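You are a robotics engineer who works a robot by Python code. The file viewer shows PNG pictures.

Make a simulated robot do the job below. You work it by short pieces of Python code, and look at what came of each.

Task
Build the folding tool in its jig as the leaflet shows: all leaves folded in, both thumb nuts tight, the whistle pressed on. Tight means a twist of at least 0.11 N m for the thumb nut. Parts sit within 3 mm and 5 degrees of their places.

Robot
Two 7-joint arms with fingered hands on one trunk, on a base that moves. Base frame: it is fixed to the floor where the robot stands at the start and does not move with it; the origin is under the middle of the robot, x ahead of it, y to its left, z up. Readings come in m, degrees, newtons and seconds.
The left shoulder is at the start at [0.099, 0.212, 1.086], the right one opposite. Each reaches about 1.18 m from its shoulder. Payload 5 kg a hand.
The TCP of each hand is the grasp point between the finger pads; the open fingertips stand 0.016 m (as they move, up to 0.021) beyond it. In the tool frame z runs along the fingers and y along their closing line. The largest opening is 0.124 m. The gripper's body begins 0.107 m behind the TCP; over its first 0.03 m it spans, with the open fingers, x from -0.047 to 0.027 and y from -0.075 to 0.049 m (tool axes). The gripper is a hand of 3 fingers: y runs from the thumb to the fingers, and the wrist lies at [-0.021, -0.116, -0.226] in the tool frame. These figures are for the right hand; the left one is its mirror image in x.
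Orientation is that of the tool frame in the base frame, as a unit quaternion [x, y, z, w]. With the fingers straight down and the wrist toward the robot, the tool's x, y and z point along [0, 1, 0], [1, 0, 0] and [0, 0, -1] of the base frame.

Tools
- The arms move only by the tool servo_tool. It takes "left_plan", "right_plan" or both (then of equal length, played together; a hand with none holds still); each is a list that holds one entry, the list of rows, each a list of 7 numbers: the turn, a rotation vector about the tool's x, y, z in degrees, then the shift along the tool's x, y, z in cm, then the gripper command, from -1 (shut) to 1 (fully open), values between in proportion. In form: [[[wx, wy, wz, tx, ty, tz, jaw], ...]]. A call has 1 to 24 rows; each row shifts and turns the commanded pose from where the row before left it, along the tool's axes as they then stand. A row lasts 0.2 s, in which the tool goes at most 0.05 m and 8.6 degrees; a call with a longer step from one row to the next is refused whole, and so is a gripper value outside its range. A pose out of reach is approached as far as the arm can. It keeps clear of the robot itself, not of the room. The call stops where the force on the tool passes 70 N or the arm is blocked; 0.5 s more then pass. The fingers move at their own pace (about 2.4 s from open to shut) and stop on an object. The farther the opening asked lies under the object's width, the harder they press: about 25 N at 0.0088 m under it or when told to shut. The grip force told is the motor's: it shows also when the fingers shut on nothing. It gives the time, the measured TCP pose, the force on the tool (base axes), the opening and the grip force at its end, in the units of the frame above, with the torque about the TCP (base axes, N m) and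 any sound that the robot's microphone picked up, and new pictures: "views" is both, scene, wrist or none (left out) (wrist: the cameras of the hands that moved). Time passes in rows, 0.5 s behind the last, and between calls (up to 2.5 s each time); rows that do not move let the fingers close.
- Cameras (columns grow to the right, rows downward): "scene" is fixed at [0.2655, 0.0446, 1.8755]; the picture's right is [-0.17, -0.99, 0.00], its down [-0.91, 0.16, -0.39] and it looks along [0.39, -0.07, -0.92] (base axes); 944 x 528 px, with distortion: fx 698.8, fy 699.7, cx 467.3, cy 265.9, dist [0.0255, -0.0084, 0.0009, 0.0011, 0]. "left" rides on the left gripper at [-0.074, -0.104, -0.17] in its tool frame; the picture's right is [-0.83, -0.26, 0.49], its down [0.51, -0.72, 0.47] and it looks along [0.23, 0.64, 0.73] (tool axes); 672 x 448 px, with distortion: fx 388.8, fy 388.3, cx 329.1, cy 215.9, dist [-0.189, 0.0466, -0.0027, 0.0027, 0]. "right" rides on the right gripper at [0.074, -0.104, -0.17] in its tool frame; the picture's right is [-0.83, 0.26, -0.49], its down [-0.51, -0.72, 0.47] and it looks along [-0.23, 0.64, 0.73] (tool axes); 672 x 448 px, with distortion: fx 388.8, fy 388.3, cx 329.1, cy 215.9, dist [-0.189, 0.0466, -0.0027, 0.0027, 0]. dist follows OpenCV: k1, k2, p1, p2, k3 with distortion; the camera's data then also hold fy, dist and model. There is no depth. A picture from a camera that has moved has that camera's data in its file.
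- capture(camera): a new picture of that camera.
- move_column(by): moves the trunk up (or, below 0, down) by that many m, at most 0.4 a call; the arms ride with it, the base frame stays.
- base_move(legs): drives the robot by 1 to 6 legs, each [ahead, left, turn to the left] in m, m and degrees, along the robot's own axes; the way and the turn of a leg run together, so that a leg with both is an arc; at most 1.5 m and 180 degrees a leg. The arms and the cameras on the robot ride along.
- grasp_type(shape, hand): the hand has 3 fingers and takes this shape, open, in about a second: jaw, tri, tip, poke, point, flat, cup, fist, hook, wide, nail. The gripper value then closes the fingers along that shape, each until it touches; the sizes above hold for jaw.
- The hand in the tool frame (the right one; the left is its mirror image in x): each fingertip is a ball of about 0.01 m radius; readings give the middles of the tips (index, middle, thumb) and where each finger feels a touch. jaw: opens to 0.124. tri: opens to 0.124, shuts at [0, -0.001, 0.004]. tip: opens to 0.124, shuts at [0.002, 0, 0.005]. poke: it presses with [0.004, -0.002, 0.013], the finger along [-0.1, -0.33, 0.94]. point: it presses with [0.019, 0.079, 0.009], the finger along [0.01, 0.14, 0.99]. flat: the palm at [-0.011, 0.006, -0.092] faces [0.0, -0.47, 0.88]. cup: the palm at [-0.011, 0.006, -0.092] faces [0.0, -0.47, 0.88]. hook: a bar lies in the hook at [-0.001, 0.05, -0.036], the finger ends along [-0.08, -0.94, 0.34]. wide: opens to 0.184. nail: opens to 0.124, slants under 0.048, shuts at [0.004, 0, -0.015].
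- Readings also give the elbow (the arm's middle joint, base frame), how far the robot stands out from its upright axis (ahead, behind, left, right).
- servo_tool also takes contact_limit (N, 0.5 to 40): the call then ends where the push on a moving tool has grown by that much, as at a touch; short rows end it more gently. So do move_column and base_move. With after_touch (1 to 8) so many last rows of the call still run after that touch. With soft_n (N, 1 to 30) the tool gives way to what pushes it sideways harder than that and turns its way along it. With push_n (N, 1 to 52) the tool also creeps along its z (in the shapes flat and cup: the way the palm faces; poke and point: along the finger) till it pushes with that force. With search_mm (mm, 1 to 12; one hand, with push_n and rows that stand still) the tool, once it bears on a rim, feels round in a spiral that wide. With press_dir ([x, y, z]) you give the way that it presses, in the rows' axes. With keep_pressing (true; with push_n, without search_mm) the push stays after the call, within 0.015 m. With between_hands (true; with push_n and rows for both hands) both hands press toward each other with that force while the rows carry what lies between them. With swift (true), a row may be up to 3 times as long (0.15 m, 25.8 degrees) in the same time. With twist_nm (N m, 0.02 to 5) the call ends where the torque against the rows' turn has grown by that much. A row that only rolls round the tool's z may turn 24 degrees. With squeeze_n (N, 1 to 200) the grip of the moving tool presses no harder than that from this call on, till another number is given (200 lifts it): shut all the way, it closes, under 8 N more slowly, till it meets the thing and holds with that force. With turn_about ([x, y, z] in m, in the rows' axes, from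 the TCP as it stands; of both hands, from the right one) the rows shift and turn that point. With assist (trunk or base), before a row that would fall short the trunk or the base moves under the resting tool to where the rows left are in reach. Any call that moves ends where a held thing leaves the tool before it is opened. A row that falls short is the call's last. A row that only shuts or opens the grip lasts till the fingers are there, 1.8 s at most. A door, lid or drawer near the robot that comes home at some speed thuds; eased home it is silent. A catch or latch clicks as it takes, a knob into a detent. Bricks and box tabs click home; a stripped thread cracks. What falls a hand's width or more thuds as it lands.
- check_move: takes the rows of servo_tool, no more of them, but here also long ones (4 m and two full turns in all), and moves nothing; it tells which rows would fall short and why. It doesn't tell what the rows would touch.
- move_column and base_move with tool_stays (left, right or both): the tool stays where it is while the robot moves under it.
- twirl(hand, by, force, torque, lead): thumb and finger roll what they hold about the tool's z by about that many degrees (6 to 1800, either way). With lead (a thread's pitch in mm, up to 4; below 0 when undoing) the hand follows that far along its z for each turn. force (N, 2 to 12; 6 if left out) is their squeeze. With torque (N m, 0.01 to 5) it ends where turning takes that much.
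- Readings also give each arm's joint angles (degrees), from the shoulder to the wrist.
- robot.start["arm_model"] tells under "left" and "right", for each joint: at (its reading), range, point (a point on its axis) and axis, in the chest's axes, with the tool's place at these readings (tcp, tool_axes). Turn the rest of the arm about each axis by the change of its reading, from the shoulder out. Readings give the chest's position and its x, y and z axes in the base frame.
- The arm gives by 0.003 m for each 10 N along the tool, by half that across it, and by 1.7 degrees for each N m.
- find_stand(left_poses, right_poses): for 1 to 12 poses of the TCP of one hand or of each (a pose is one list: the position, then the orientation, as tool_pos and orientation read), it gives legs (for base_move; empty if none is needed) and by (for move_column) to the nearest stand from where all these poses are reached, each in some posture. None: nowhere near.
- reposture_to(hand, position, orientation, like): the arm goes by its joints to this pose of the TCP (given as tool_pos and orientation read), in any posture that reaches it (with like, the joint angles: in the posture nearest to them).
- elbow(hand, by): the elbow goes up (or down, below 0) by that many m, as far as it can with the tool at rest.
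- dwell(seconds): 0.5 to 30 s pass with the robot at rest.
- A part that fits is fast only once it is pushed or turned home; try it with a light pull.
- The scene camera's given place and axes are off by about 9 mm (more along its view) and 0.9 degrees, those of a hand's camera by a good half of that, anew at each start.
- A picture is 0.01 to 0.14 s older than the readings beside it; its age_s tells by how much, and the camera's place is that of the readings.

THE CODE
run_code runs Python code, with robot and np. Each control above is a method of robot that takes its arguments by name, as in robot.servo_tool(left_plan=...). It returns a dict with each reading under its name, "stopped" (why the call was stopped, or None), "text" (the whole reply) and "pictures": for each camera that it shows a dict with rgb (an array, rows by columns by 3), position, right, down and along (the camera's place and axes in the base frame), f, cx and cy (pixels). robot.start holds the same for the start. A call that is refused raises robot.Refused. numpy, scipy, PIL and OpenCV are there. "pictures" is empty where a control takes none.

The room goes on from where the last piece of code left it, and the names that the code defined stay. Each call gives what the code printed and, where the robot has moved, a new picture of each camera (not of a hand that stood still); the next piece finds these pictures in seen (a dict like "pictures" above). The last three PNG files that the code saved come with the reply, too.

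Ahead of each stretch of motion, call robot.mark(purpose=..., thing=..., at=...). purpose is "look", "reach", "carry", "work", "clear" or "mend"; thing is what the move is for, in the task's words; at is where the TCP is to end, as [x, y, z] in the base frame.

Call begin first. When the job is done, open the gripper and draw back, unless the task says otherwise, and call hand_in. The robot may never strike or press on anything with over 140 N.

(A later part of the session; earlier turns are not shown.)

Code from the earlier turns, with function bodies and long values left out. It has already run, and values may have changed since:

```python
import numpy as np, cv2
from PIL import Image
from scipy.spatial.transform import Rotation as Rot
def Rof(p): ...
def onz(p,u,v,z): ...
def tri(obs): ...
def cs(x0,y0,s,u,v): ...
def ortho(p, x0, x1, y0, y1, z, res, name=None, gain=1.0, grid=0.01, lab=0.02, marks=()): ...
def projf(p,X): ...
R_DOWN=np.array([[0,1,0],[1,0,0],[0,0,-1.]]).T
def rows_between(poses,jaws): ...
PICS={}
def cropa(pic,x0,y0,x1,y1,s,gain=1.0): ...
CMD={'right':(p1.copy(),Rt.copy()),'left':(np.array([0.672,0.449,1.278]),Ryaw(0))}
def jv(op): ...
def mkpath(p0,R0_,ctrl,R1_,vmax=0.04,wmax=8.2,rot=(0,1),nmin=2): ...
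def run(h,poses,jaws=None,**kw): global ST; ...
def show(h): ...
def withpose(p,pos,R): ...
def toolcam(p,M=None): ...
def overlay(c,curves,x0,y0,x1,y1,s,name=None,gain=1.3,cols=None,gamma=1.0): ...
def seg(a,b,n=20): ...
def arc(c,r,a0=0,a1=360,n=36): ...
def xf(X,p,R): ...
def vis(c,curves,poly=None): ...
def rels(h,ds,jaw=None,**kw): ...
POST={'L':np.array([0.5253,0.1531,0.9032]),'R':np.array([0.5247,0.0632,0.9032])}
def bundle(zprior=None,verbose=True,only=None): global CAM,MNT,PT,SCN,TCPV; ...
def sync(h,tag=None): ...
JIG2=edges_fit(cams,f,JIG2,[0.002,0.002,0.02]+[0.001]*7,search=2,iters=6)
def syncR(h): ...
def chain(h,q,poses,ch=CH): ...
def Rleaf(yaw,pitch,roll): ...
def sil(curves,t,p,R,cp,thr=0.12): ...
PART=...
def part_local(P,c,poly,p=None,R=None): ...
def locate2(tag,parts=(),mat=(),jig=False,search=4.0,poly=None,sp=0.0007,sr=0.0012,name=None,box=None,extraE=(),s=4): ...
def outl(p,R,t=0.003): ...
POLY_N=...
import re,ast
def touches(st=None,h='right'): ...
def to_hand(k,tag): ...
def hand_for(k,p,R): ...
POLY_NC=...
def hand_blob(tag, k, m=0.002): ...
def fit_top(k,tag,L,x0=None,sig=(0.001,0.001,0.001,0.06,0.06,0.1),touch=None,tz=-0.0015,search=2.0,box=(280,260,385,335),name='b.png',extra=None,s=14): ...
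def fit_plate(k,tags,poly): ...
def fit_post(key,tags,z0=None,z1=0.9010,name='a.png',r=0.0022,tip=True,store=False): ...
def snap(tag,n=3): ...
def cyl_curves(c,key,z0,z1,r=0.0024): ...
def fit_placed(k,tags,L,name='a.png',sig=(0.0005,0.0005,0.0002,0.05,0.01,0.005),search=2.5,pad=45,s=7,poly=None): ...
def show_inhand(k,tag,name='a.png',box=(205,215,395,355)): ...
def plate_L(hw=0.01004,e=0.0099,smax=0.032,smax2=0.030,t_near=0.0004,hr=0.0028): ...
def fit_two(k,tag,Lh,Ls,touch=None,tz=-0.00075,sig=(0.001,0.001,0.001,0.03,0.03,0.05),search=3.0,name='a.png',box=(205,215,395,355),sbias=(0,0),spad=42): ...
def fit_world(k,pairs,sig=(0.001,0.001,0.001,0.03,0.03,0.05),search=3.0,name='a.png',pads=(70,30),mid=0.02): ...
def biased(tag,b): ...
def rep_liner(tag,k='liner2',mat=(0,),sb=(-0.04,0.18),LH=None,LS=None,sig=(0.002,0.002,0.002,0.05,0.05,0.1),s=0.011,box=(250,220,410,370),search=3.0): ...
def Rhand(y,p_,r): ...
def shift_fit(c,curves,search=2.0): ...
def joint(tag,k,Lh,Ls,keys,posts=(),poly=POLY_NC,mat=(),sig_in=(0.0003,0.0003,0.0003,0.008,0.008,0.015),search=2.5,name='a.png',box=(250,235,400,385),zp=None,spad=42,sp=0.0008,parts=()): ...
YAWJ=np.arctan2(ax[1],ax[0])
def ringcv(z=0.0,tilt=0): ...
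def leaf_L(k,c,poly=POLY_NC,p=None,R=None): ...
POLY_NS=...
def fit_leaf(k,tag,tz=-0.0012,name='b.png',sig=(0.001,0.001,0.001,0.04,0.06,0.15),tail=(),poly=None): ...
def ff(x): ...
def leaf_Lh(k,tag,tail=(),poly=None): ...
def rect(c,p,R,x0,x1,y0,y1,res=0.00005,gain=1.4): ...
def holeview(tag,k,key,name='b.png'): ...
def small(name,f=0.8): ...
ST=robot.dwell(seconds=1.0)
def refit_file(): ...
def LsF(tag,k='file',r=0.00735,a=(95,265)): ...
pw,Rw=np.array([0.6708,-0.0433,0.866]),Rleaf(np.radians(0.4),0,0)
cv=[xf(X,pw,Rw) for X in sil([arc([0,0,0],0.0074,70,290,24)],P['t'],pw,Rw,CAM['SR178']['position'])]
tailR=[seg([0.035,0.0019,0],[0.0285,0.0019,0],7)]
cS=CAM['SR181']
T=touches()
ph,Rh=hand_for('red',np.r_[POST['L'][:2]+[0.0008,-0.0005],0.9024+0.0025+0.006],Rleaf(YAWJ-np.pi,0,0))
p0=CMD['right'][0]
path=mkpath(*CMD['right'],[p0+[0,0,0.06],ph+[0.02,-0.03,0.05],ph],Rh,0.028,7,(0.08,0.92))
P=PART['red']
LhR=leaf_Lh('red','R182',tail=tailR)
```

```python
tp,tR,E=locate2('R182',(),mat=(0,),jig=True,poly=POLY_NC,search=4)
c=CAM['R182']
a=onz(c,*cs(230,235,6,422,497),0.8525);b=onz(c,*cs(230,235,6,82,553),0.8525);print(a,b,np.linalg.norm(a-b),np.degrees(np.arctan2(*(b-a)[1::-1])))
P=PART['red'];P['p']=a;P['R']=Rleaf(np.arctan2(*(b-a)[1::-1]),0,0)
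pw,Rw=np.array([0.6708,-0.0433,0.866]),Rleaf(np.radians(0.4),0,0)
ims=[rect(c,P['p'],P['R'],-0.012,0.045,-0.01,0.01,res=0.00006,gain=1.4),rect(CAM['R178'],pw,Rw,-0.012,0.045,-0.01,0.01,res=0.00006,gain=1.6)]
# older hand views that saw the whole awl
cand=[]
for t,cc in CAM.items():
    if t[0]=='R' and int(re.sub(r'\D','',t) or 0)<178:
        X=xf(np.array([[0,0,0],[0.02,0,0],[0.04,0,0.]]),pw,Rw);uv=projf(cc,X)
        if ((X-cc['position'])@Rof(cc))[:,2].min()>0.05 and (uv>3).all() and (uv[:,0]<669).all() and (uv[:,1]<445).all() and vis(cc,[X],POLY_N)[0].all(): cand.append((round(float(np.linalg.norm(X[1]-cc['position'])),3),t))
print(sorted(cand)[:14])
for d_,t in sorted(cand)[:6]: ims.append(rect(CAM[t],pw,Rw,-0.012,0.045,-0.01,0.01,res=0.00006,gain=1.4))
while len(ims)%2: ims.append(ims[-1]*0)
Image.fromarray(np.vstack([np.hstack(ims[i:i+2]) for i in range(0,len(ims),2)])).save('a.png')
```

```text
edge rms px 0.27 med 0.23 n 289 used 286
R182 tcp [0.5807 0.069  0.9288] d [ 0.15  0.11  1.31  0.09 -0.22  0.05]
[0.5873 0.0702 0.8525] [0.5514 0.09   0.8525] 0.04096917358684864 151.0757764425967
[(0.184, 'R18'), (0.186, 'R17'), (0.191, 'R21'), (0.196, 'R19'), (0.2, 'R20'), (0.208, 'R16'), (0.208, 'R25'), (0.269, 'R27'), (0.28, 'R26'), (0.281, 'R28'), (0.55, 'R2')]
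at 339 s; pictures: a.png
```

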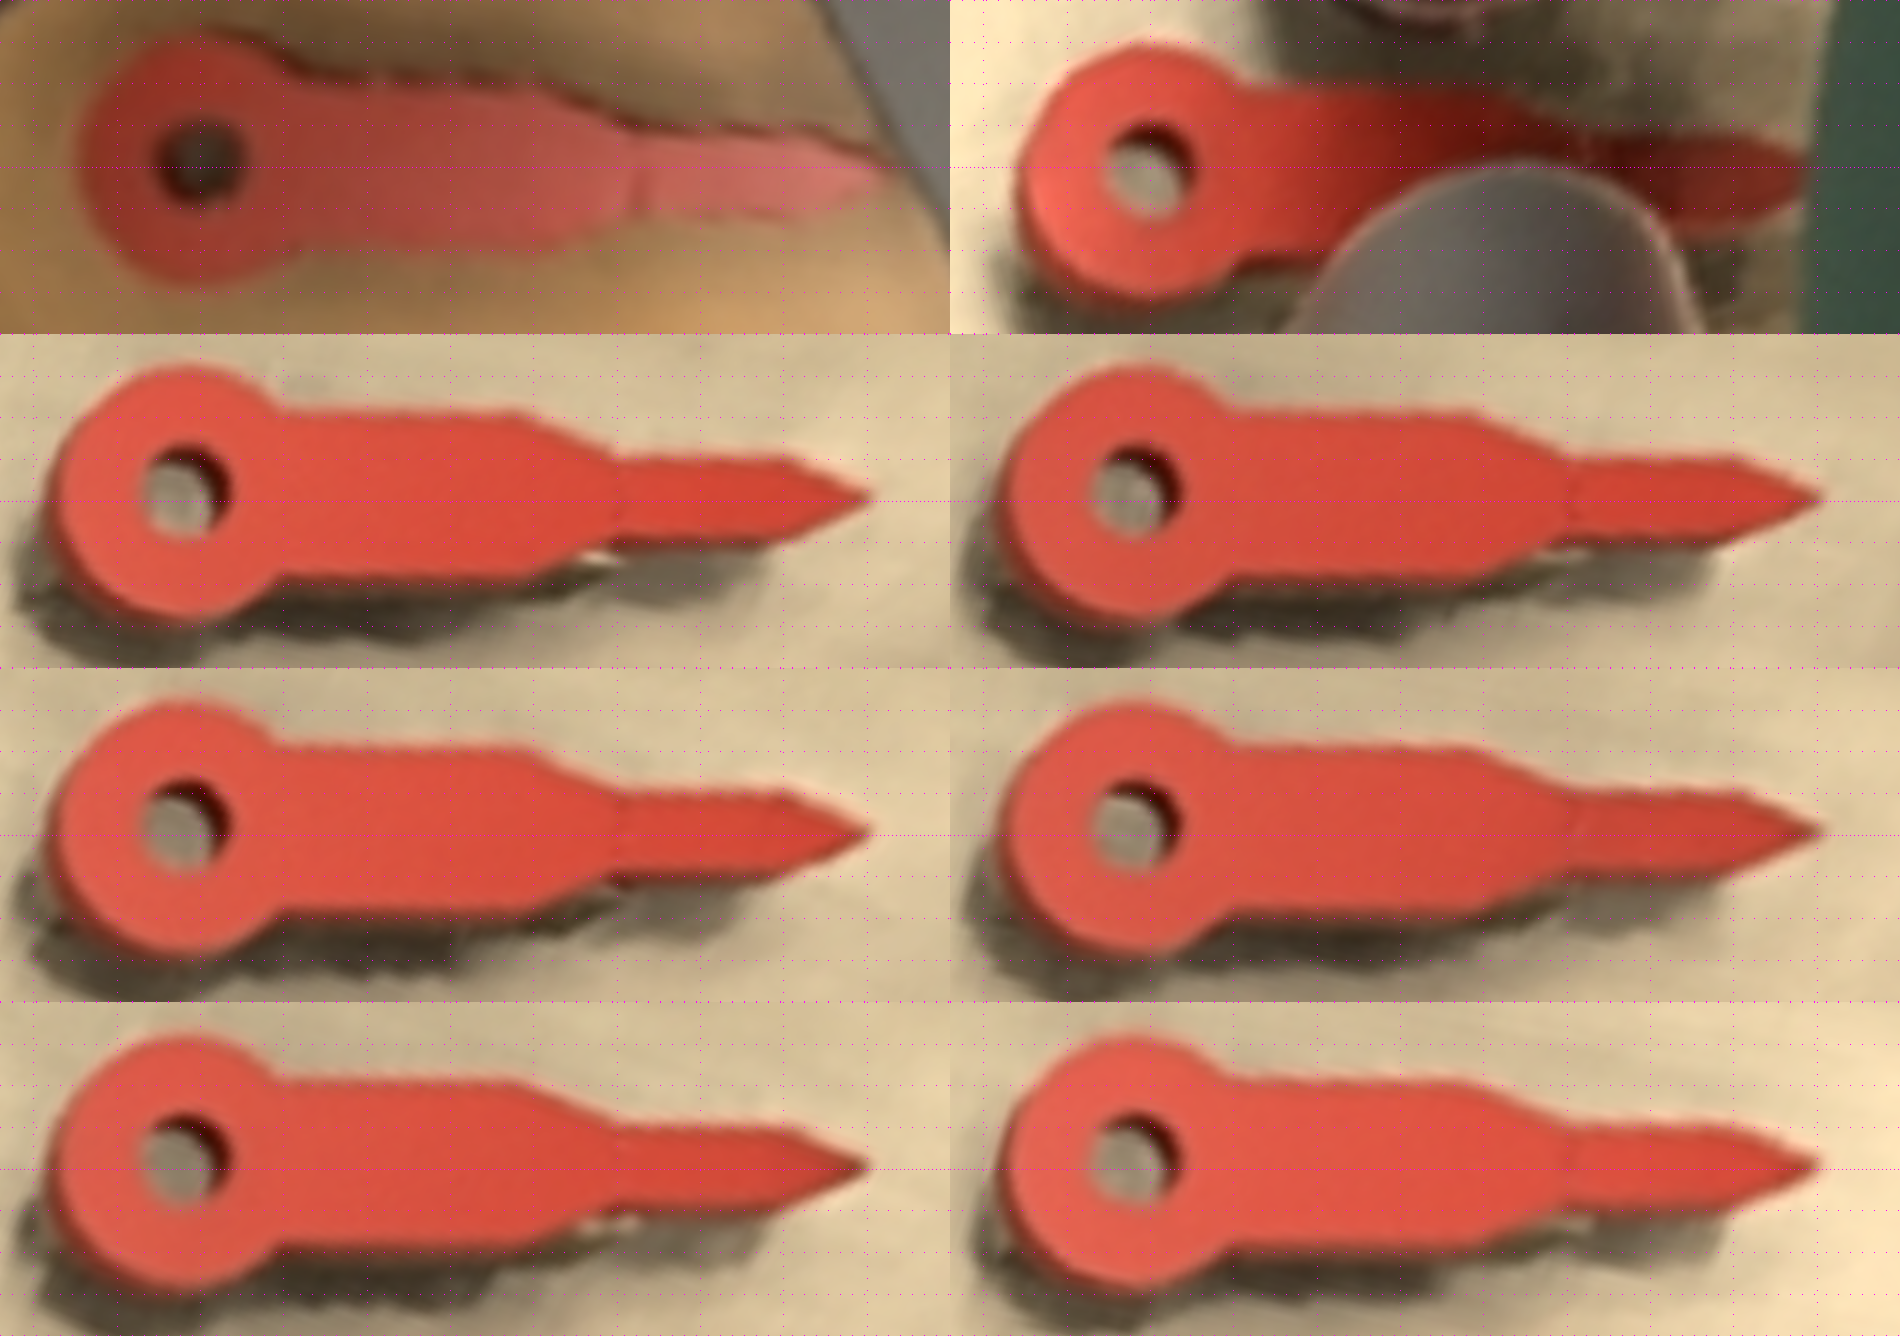

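```python
print(JIG2)
tag='R177';tp,tR=TCPV[tag];cS=CAM['S'+tag];cSt=withpose(cS,tR.T@(cS['position']-tp),tR.T@Rof(cS));cH=toolcam(PICS[tag])
tipT=np.array([[0.0027,-0.0171,-0.0163]])
i1=overlay(cSt,[tipT,seg([0,0,-0.015],[0,-0.08,-0.015],9)],460,235,520,295,15,gain=1.8,gamma=0.7)
i2=overlay(cH,[tipT,seg([0,0,-0.015],[0,-0.08,-0.015],9)],270,280,420,430,6,gain=1.8,gamma=0.7)
Image.fromarray(np.hstack([i1,i2])).save('a.png')
ortho(CAM['R182'],0.49,0.63,0.0,0.14,0.8525,0.00015,'b.png',gain=1.2,grid=0.005,lab=0.02)
```

```text
[0.5255 0.1079 0.0002 0.0804 0.0242 0.8551 0.0619 0.0158 0.8754 0.8512]
at 339 s; pictures: a.png, b.png
```

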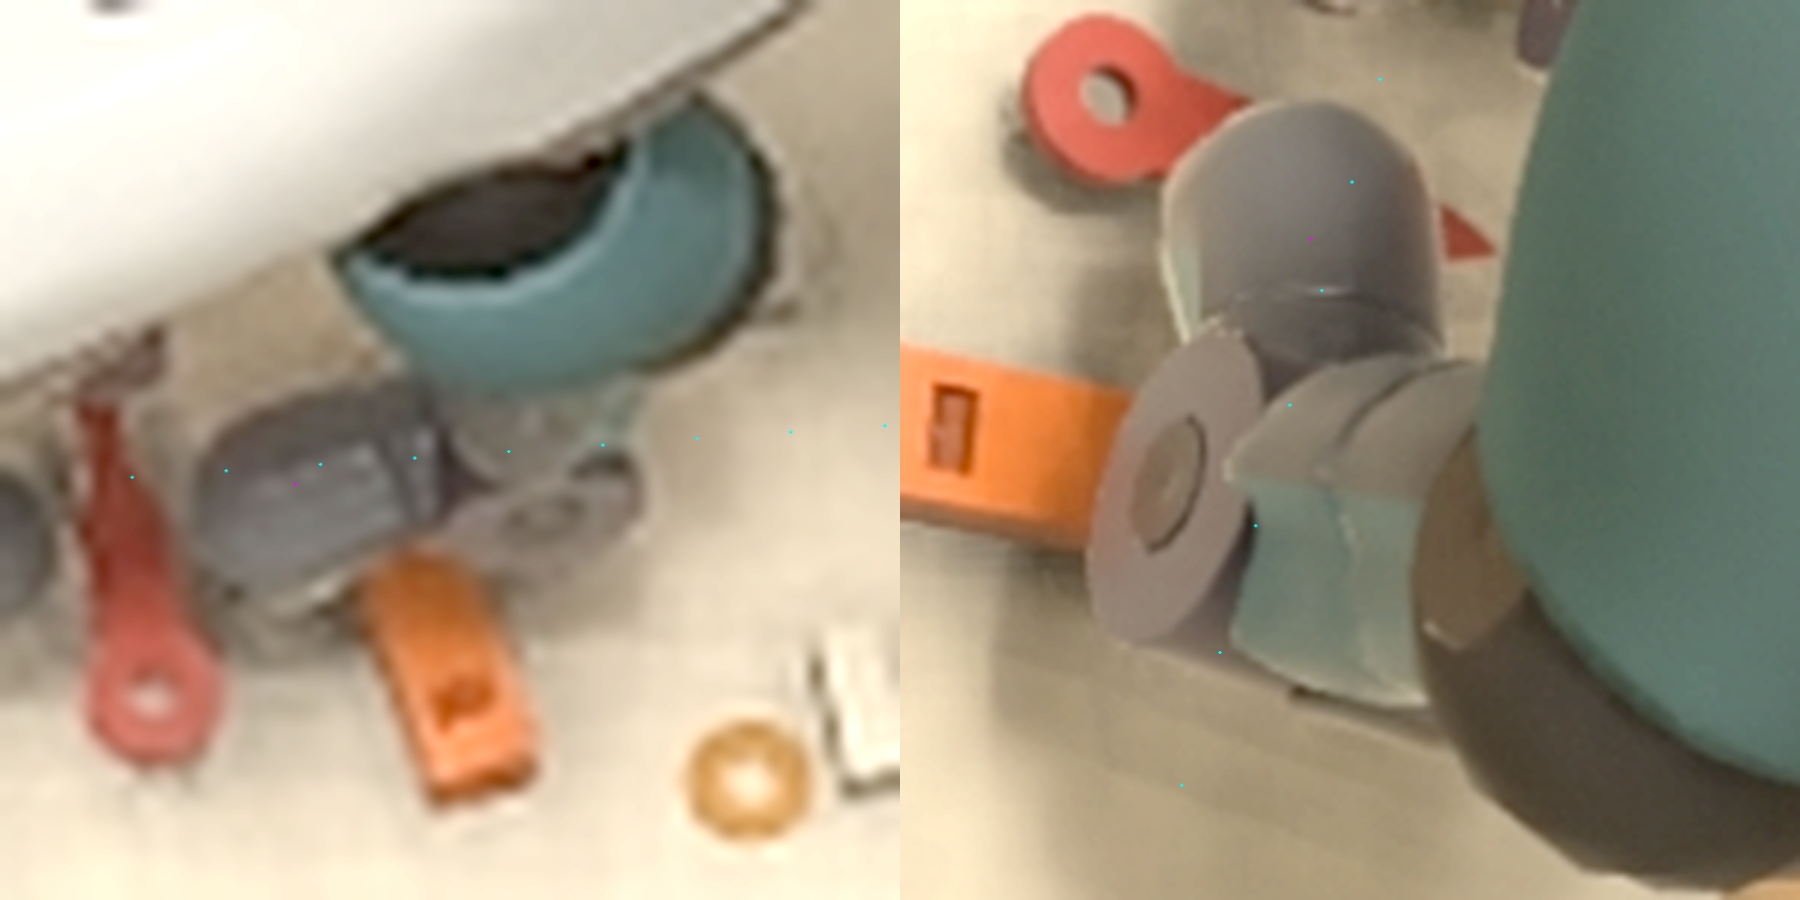

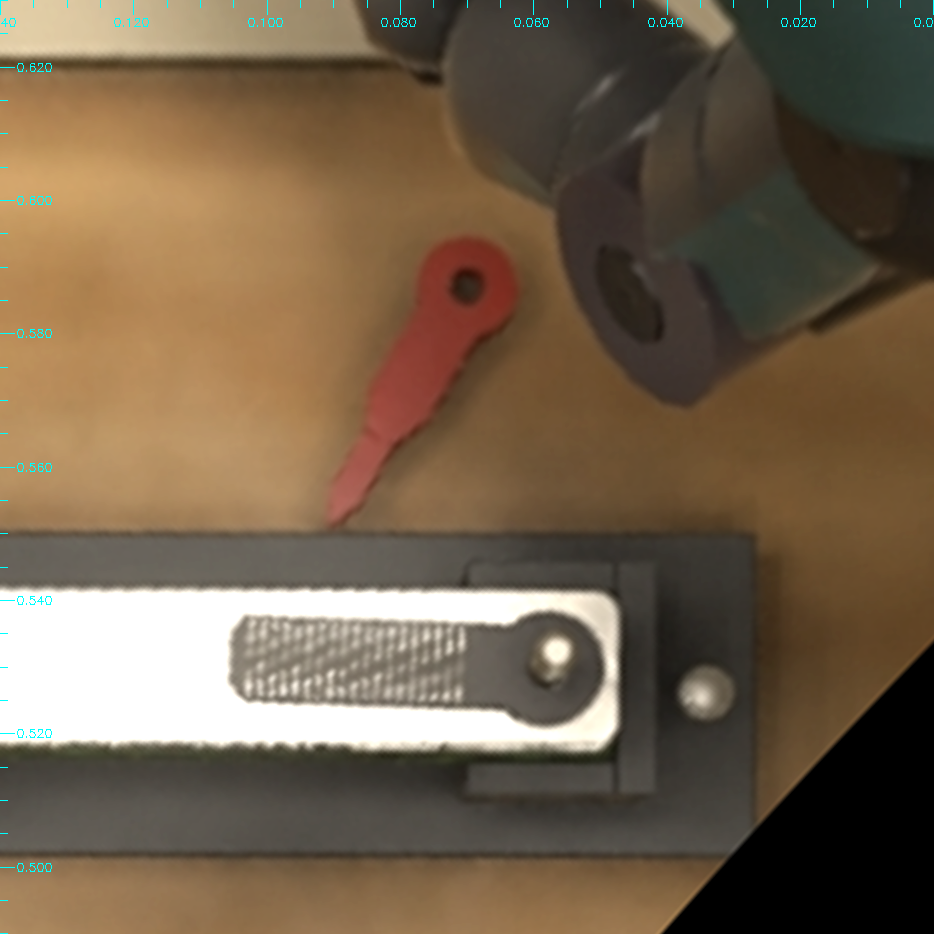

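```python
print('thumb disc',tri([(cH,*cs(270,280,6,1168-900,485)),(cSt,*cs(460,235,15,548,516))]))
P=PART['red'];P['t']=0.0025
def awl_out():
    o=[arc([0,0,0],0.00745,54,306,30)]
    for sg in (-1,1):
        L=[seg([0.0075,sg*0.005,0],[0.019,sg*0.005,0],10),seg([0.0208,sg*0.0046,0],[0.0252,sg*0.0025,0],5),seg([0.0275,sg*0.0021,0],[0.0352,sg*0.0021,0],7),seg([0.0368,sg*0.0018,0],[0.040,sg*0.0004,0],4)]
        o+=L if sg<0 else [X[::-1] for X in L[::-1]]
    return o
P['out']=awl_out();P['p']=np.array([0.5873,0.0702,0.853])
for i in range(2): fit_world('red',[('R182',part_local(P,CAM['R182'],POLY_NC))],sig=(0.001,0.001,0.0001,0.03,0.001,0.001),pads=(45,22),mid=0.015,name='b.png')
Rg=Rhand(61,0,2);pg=P['p']+P['R']@[0.013,0,0]-Rg@[0.0045,-0.001,-0.0076];print(pg)
robot.mark(purpose='mend',thing='awl leaf',at=[float(v) for v in pg])
sync('right');syncR('right');p0=CMD['right'][0]
path=mkpath(*CMD['right'],[p0+[0,0.003,-0.01],pg+[0.001,0,0.05],pg+[0,0,0.013]],Rg,0.016,8.2,(0,0.55))
print([(round(p[2],3),round(Rot.from_matrix(R@R_DOWN.T).as_euler('ZYX',degrees=True)[0])) for p,R in path])
run('right',path,jv(0.011),views='none');show('right')
snap('R183')
tp,tR,E=locate2('R183',('red',),mat=(0,),jig=True,poly=POLY_N,search=4,name='a.png',box=(180,180,440,420),s=4)
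to_hand('red','R183')
print('edges',[np.round((P['tp']+P['tR']@[0.013,l,0])*1000,1) for l in (0.005,-0.005)])
```

```text
thumb disc (array([ 0.011 , -0.043 , -0.0226]), [8.588372708208519e-05, 8.588372708206402e-05])
edge rms px 0.26 med 0.16 n 96 used 96
red [0.5871 0.0702 0.853 ] ypr [149.45   0.    -0.  ]
edge rms px 0.26 med 0.17 n 96 used 96
red [0.5871 0.0701 0.853 ] ypr [149.41   0.    -0.  ]
[0.5801 0.0756 0.8452]
[(np.float64(0.928), 27), (np.float64(0.926), 31), (np.float64(0.922), 39), (np.float64(0.914), 46), (np.float64(0.904), 53), (np.float64(0.893), 60), (np.float64(0.882), 61), (np.float64(0.872), 61), (np.float64(0.864), 61), (np.float64(0.86), 61), (np.float64(0.858), 61)]
t 341.3 right [0.5803 0.076  0.8583] -cmd mm [0.2 0.4 0.1] ypr [61.15 -0.13  1.81] F [-0.2, 1.4, 0.6] T [0.02, 0.04, 0.02] open 0.0101 grip 0.1
   q [124.9, 44.4, -106.4, 108.8, 87.3, -38.8, 4.1] elbow [0.3322, -0.4112, 1.1927] tips [[0.0049, 0.0164, -0.0146], [-0.0131, -0.004, -0.056], [0.0032, -0.0155, -0.0171]]
    ["right joints allow a turn about the tool's z of: [160.0, -180.0]"]
edge rms px 0.19 med 0.13 n 210 used 193
R183 tcp [0.5798 0.0764 0.8598] d [-0.5   0.44  1.54  0.16 -0.07  0.11]
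edges [array([ 3.5, -6.6,  6.9]), array([3.2, 3.3, 7. ])]
at 341 s; pictures: scene, right, b.png, a.png
```

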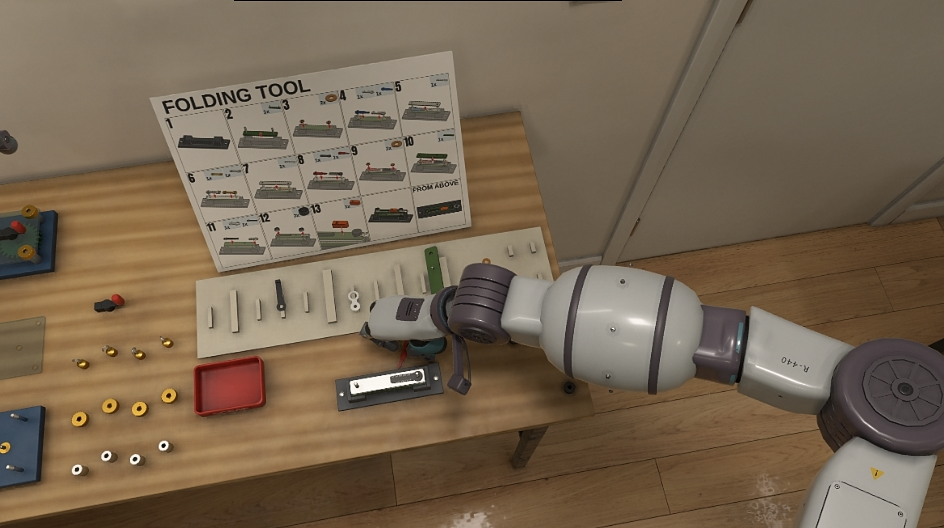

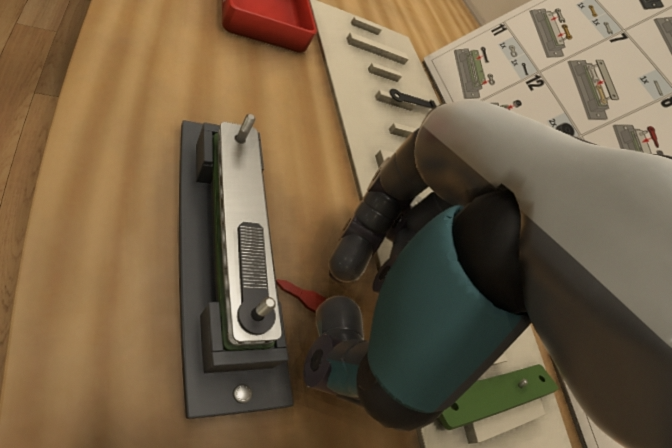

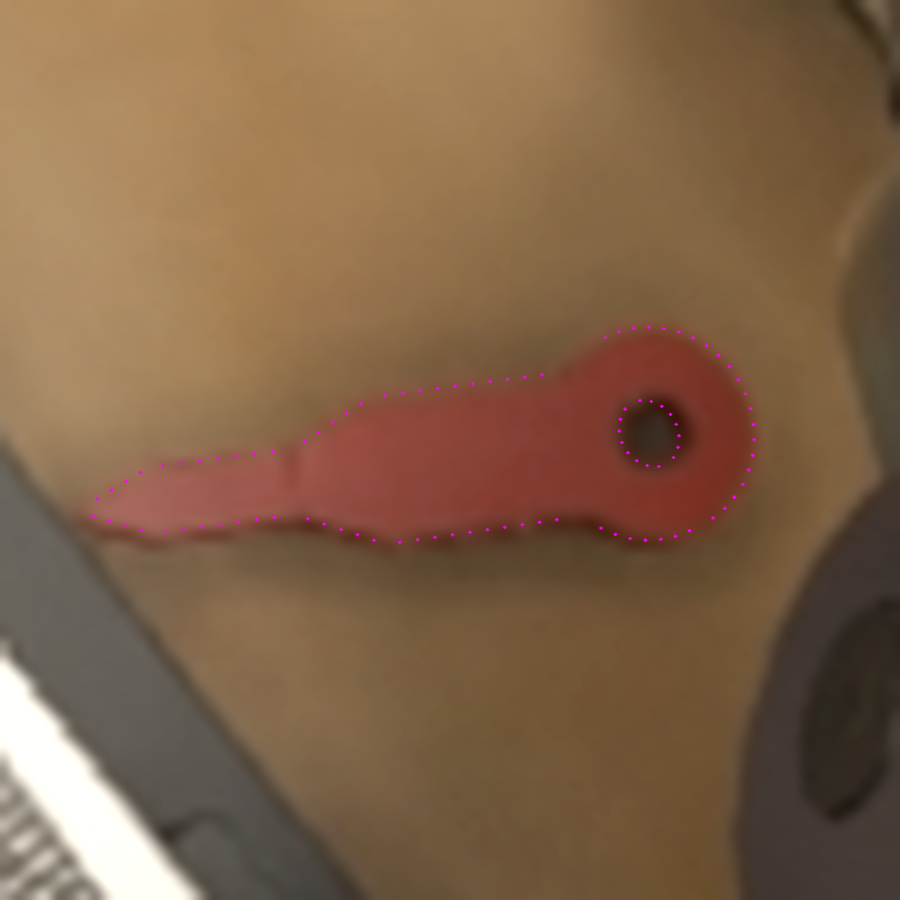

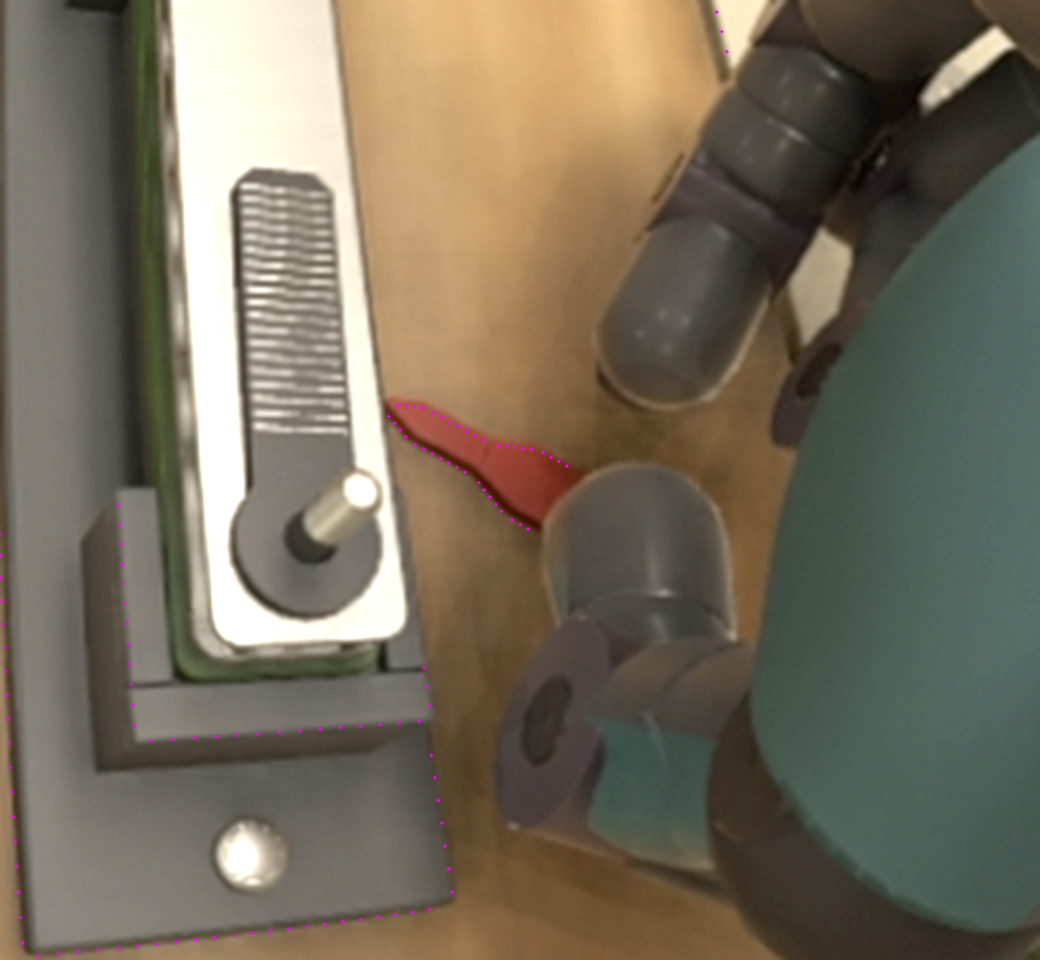

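```python
sync('right');syncR('right')
dx,dy=0.0006,-0.001
zs=[0.002,0.005,0.008,0.0105,0.012,0.013,0.0138,0.0146,0.0154,0.0162]
rels('right',[(dx*min(1,z/0.008),dy*min(1,z/0.008),-z) for z in zs],contact_limit=2,views='none');show('right')
snap('R184')
tp,tR,E=locate2('R184',('red',),mat=(0,),jig=True,poly=POLY_N,search=4,name='a.png',box=(230,210,410,380),s=6)
to_hand('red','R184');P=PART['red']
print('edges',[np.round((P['tp']+P['tR']@[0.013,l,0])*1000,1) for l in (0.005,-0.005)])
```

```text
!! stopped in row 10 (right hand): the force on the tool changed by as much as was asked; the commanded pose now lies on the row's line, as far along as the tool got []
t 344.1 right [0.5824 0.0757 0.8443] -cmd mm [1.5 0.7 2.2] ypr [61.15 -0.13  1.81] F [-0.1, -0.2, 1.6] T [0.02, 0.01, 0.0] open 0.0113 grip 0.0
   q [123.6, 44.2, -106.5, 108.2, 86.5, -38.2, 3.8] elbow [0.3319, -0.408, 1.1848] tips [[0.0046, 0.015, -0.014], [-0.0131, -0.004, -0.056], [0.003, -0.018, -0.0163]]
    ['right_touch: [[0.0101, 0.0085, -0.0048], -, -]', "right joints allow a turn about the tool's z of: [160.0, -180.0]", "stopped in row 10 (right hand): the force on the tool changed by as much as was asked; the commanded pose now lies on the row's line, as far along as the tool got"]
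edge rms px 0.19 med 0.13 n 208 used 193
R184 tcp [0.5817 0.0751 0.8461] d [-0.7  -0.63  1.83  0.19 -0.07  0.11]
edges [array([ 6.3, -6.3, -6.7]), array([ 6. ,  3.7, -6.7])]
at 344 s; pictures: scene, right, a.png
```

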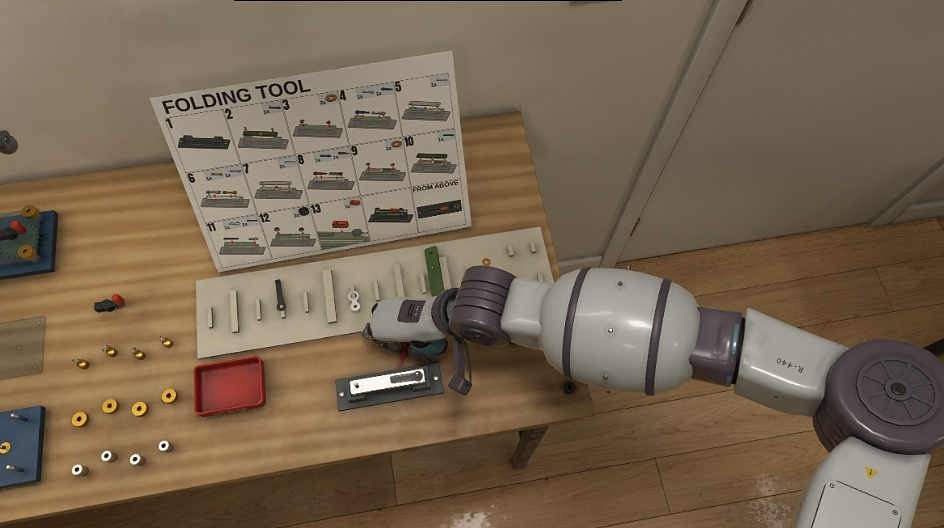

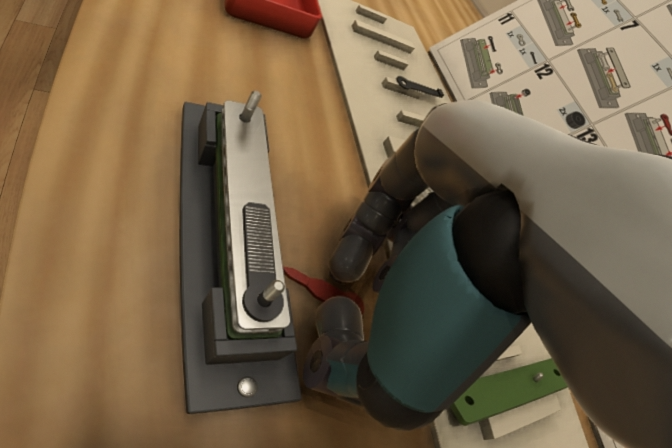

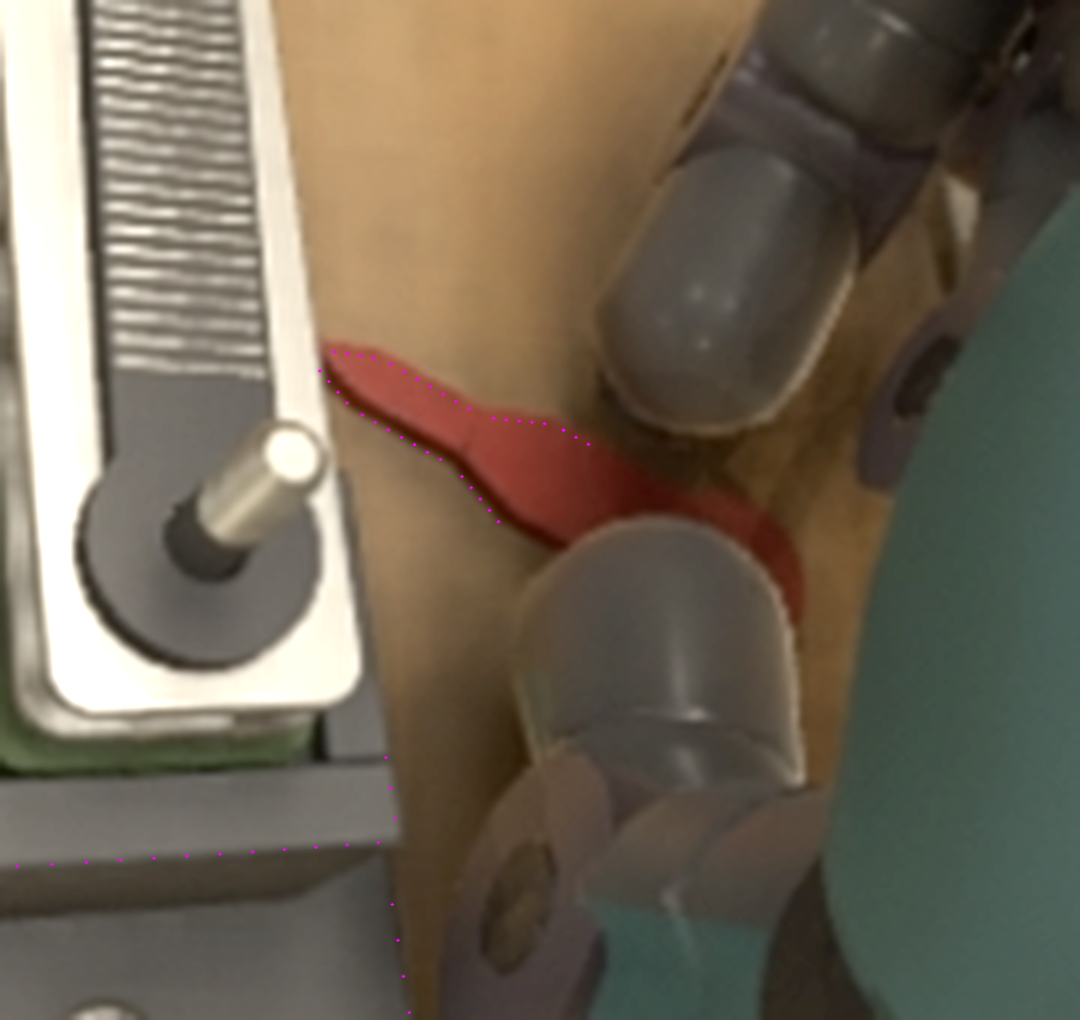

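```python
sync('right');syncR('right');p0,R0=CMD['right']
R1=Rhand(61.15,-1.2,4.0);piv=np.array([0.0101,0.0085,-0.0045])
p1=p0+R0@piv-R1@piv+np.array([-0.0011,0.0006,0])
poses=mkpath(p0,R0,[p1],R1,0.002,1.5,nmin=2)
run('right',poses+[poses[-1]]*2,push_n=3,views='none');show('right')
snap('R185')
tp,tR,E=locate2('R185',('red',),mat=(0,),jig=True,poly=POLY_N,search=4,name='a.png',box=(230,210,410,380),s=6)
to_hand('red','R185');P=PART['red']
print('edges',[np.round((P['tp']+P['tR']@[0.013,l,0])*1000,1) for l in (0.005,-0.005)])
```

```text
t 345.2 right [0.5819 0.0751 0.845 ] -cmd mm [ 0.7 -1.4  1.2] ypr [61.21 -1.42  4.15] F [-0.7, -0.4, 4.0] T [0.03, 0.01, -0.01] open 0.0114 grip 0.1
   q [122.4, 44.8, -105.5, 107.3, 90.0, -37.3, 0.9] elbow [0.3323, -0.415, 1.1772] tips [[0.0046, 0.015, -0.014], [-0.0131, -0.004, -0.056], [0.003, -0.018, -0.0163]]
    ['left_mean force: [0.15, 0.13, -0.22]', 'right_mean force: [0.46, -0.52, 2.92]', 'right_touch: [[0.0099, 0.0104, -0.0054], -, -]', "right joints allow a turn about the tool's z of: [160.0, -170.0]"]
edge rms px 0.17 med 0.08 n 206 used 190
R185 tcp [0.5813 0.0756 0.8457] d [-0.64  0.5   0.72  0.1  -0.1   0.05]
edges [array([ 6. , -6.4, -7. ]), array([ 5.6,  3.6, -6.8])]
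at 345 s; pictures: scene, a.png
```

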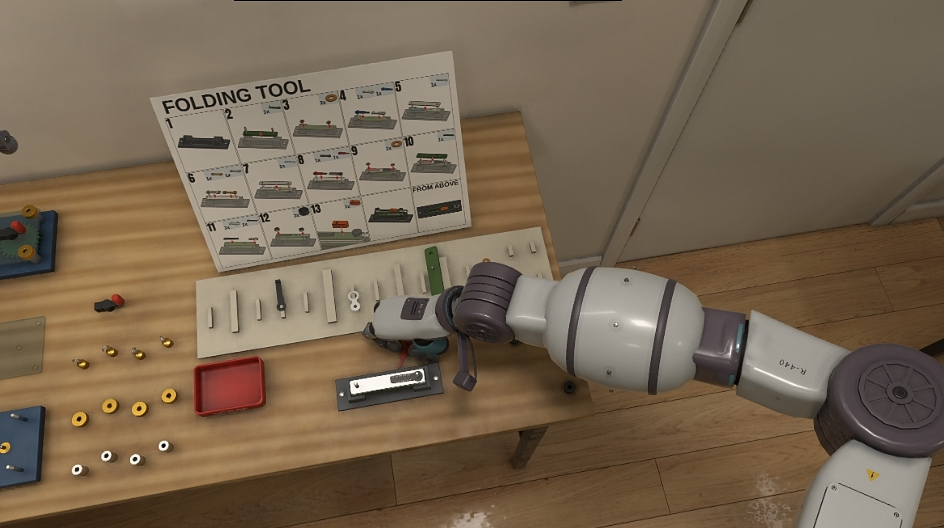

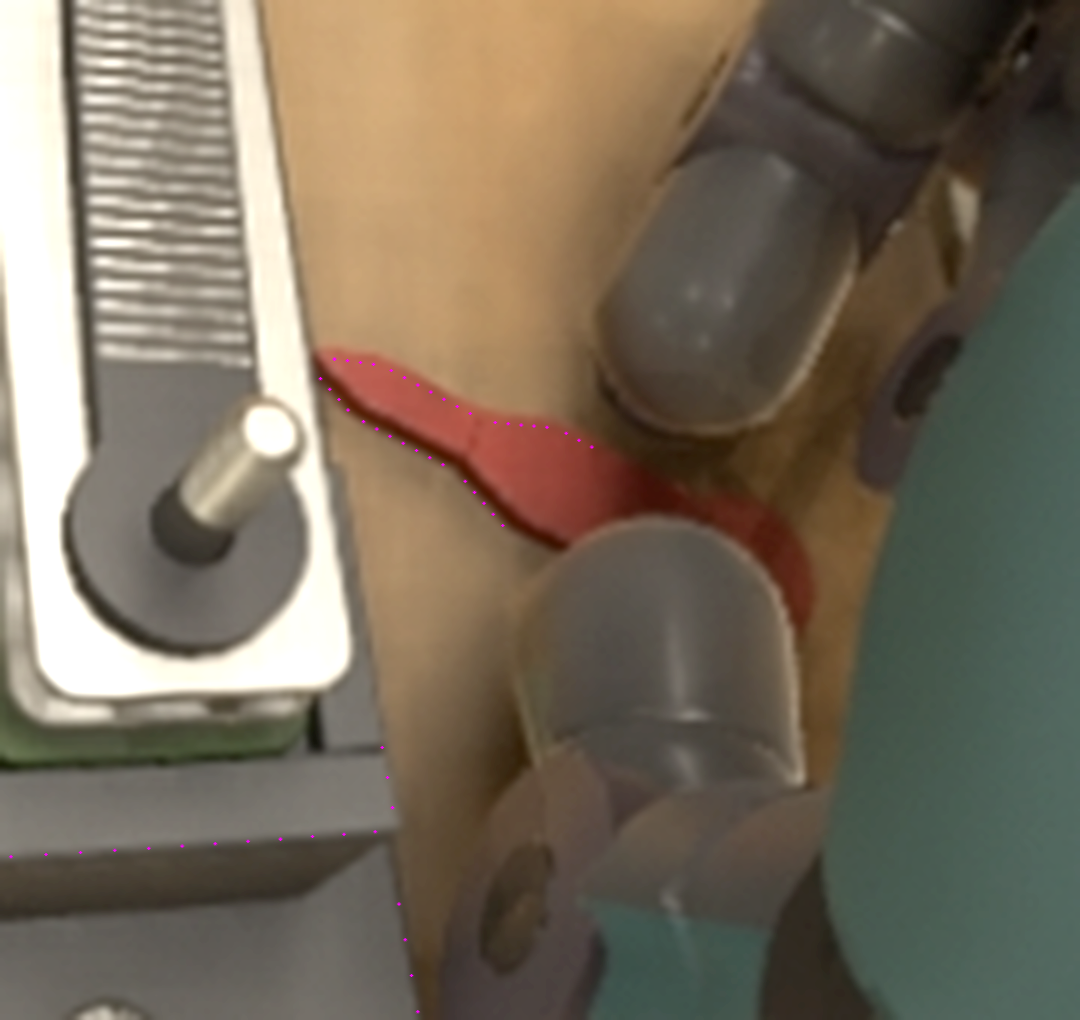

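```python
sync('right');syncR('right')
rels('right',[(0,0,0)],-1.0,squeeze_n=5,push_n=2.5,views='none');show('right')
snap('R186')
tp,tR,E=locate2('R186',(),mat=(0,),jig=True,poly=POLY_NC,search=4)
P=PART['red'];to_hand('red','R185')
def awl_Lh(tag,poly=None):
    P=PART['red'];return part_local(P,toolcam(PICS[tag]),poly or POLY_NS,P['tp'],P['tR'])
for i in range(2):
    fit_top('red','R186',awl_Lh('R186'),sig=(0.001,0.001,0.0005,0.06,0.02,0.05),touch=None,search=3 if i==0 else 1.5,box=(275,255,385,330),name='b.png',s=14)
print('edges',[np.round((P['tp']+P['tR']@[0.010,l,0])*1000,1) for l in (0.005,-0.005)])
```

```text
t 345.9 right [0.5814 0.076  0.8442] -cmd mm [-0.5  0.9 -0.8] ypr [61.21 -1.31  4.12] F [1.2, 0.4, 2.7] T [0.05, 0.02, -0.01] open 0.0036 grip 4.7
   q [122.4, 44.8, -105.4, 107.3, 90.0, -37.4, 0.9] elbow [0.3323, -0.415, 1.1772] tips [[0.0055, 0.0115, -0.0142], [-0.0131, -0.004, -0.056], [0.0021, -0.0129, -0.0162]]
    ['right_touch: [[0.0062, 0.0066, -0.0045], -, [-0.003, -0.0043, -0.0058]]', "right joints allow a turn about the tool's z of: [160.0, -170.0]"]
edge rms px 0.15 med 0.10 n 167 used 163
R186 tcp [0.5813 0.076  0.8463] d [-0.15  0.    2.15  0.19 -0.12  0.04]
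edge rms px 0.29 med 0.21 n 37 used 33
red hole in tool [-0.0088  0.0004 -0.0082] ypr [-175.69    4.41    1.4 ]
edge rms px 0.29 med 0.27 n 32 used 32
red hole in tool [-0.0091  0.0011 -0.0082] ypr [-174.99    4.83    3.47]
edges [array([ 0.4, -4.7, -7.7]), array([ 1.2,  5.2, -7.1])]
at 346 s; pictures: scene, right, b.png
```

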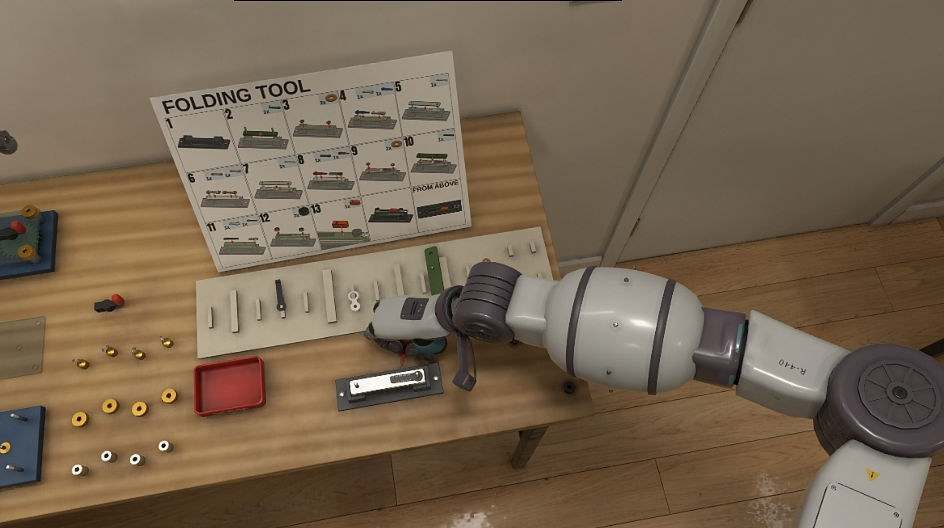

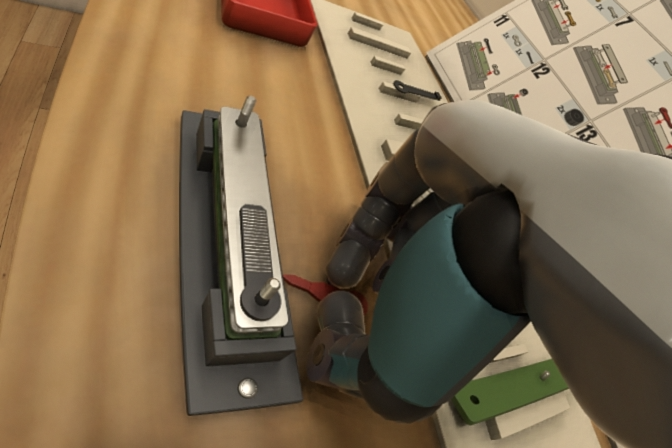

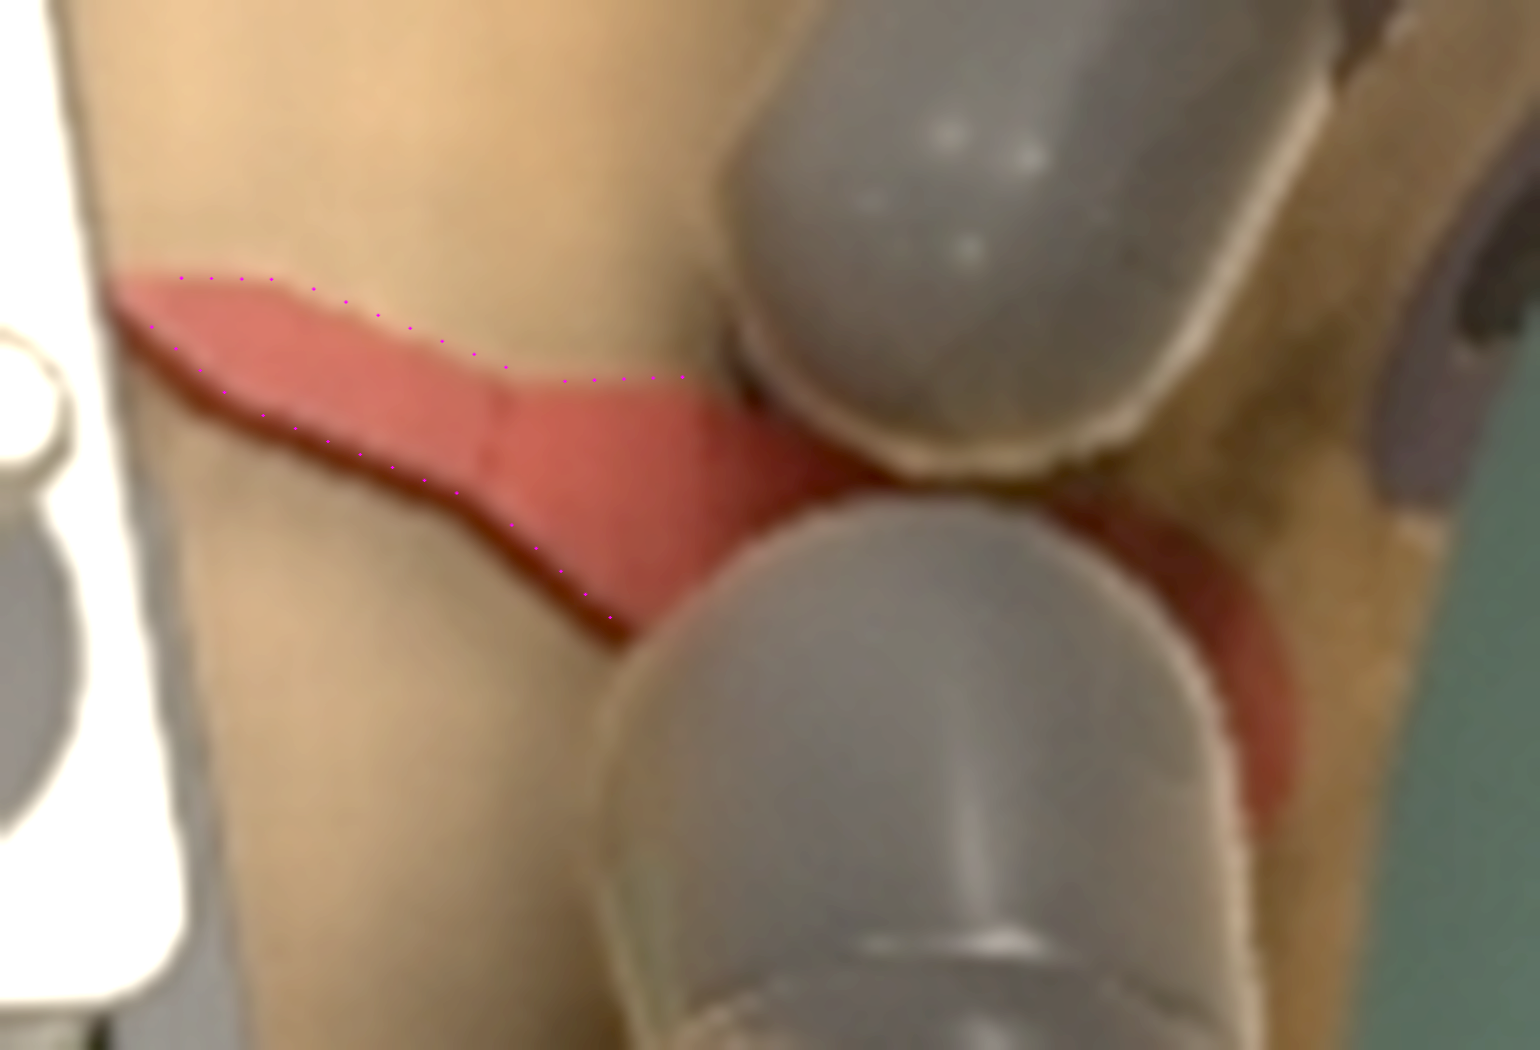

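```python
sync('right');syncR('right')
rels('right',[(0.0002,0,0.0015),(0.0006,0,0.0035),(0.001,0,0.006)],views='none');show('right')
snap('R187')
ST=robot.dwell(seconds=1.5);show('right')
snap('R188')
def diffim(t0,t1,box=(275,255,385,330),name='a.png',s=8):
    a,b=[PICS[t]['rgb'].astype(float)[box[1]:box[3],box[0]:box[2]] for t in (t0,t1)];b=b*a.mean()/b.mean()
    d=cv2.resize(np.clip(128+3*(a-b),0,255).astype(np.uint8),None,fx=s,fy=s,interpolation=cv2.INTER_NEAREST)
    Image.fromarray(np.vstack([np.hstack([cropa(PICS[t],*box,s,1.5) for t in (t0,t1)]),np.hstack([d,d*0])])).save(name)
diffim('R187','R188')
```

```text
t 347.0 right [0.5819 0.0759 0.8485] -cmd mm [-0.5 -0.1 -1.7] ypr [61.21 -1.31  4.12] F [0.2, -1.2, -0.7] T [-0.01, -0.01, 0.01] open 0.0036 grip 4.8
   q [122.7, 44.8, -105.1, 107.4, 90.3, -37.9, 0.9] elbow [0.3279, -0.4101, 1.1771] tips [[0.0062, 0.0109, -0.0142], [-0.0122, -0.004, -0.0681], [0.0034, -0.0145, -0.017]]
    ['right_touch: [[0.0002, 0.0041, -0.0054], -, [-0.0032, -0.0062, -0.0059]]', "right joints allow a turn about the tool's z of: [160.0, -170.0]"]
t 348.5 right [0.5818 0.0755 0.8488] -cmd mm [-0.6 -0.5 -1.4] ypr [61.1  -1.28  4.23] F [-0.5, -0.3, -0.3] T [0.0, 0.0, -0.02] open 0.0036 grip 4.9
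   q [122.7, 44.9, -105.1, 107.4, 90.3, -37.9, 0.8] elbow [0.3279, -0.4101, 1.1771] tips [[0.0062, 0.0109, -0.0142], [-0.0122, -0.004, -0.0681], [0.0034, -0.0145, -0.017]]
    ['left_mean force: [0.1, 0.05, 0.02]', 'right_mean force: [0.16, -0.08, -0.1]', 'right_touch: [[-0.0006, 0.004, -0.0056], -, [-0.0034, -0.0058, -0.0062]]']
at 349 s; pictures: scene, right, a.png
```

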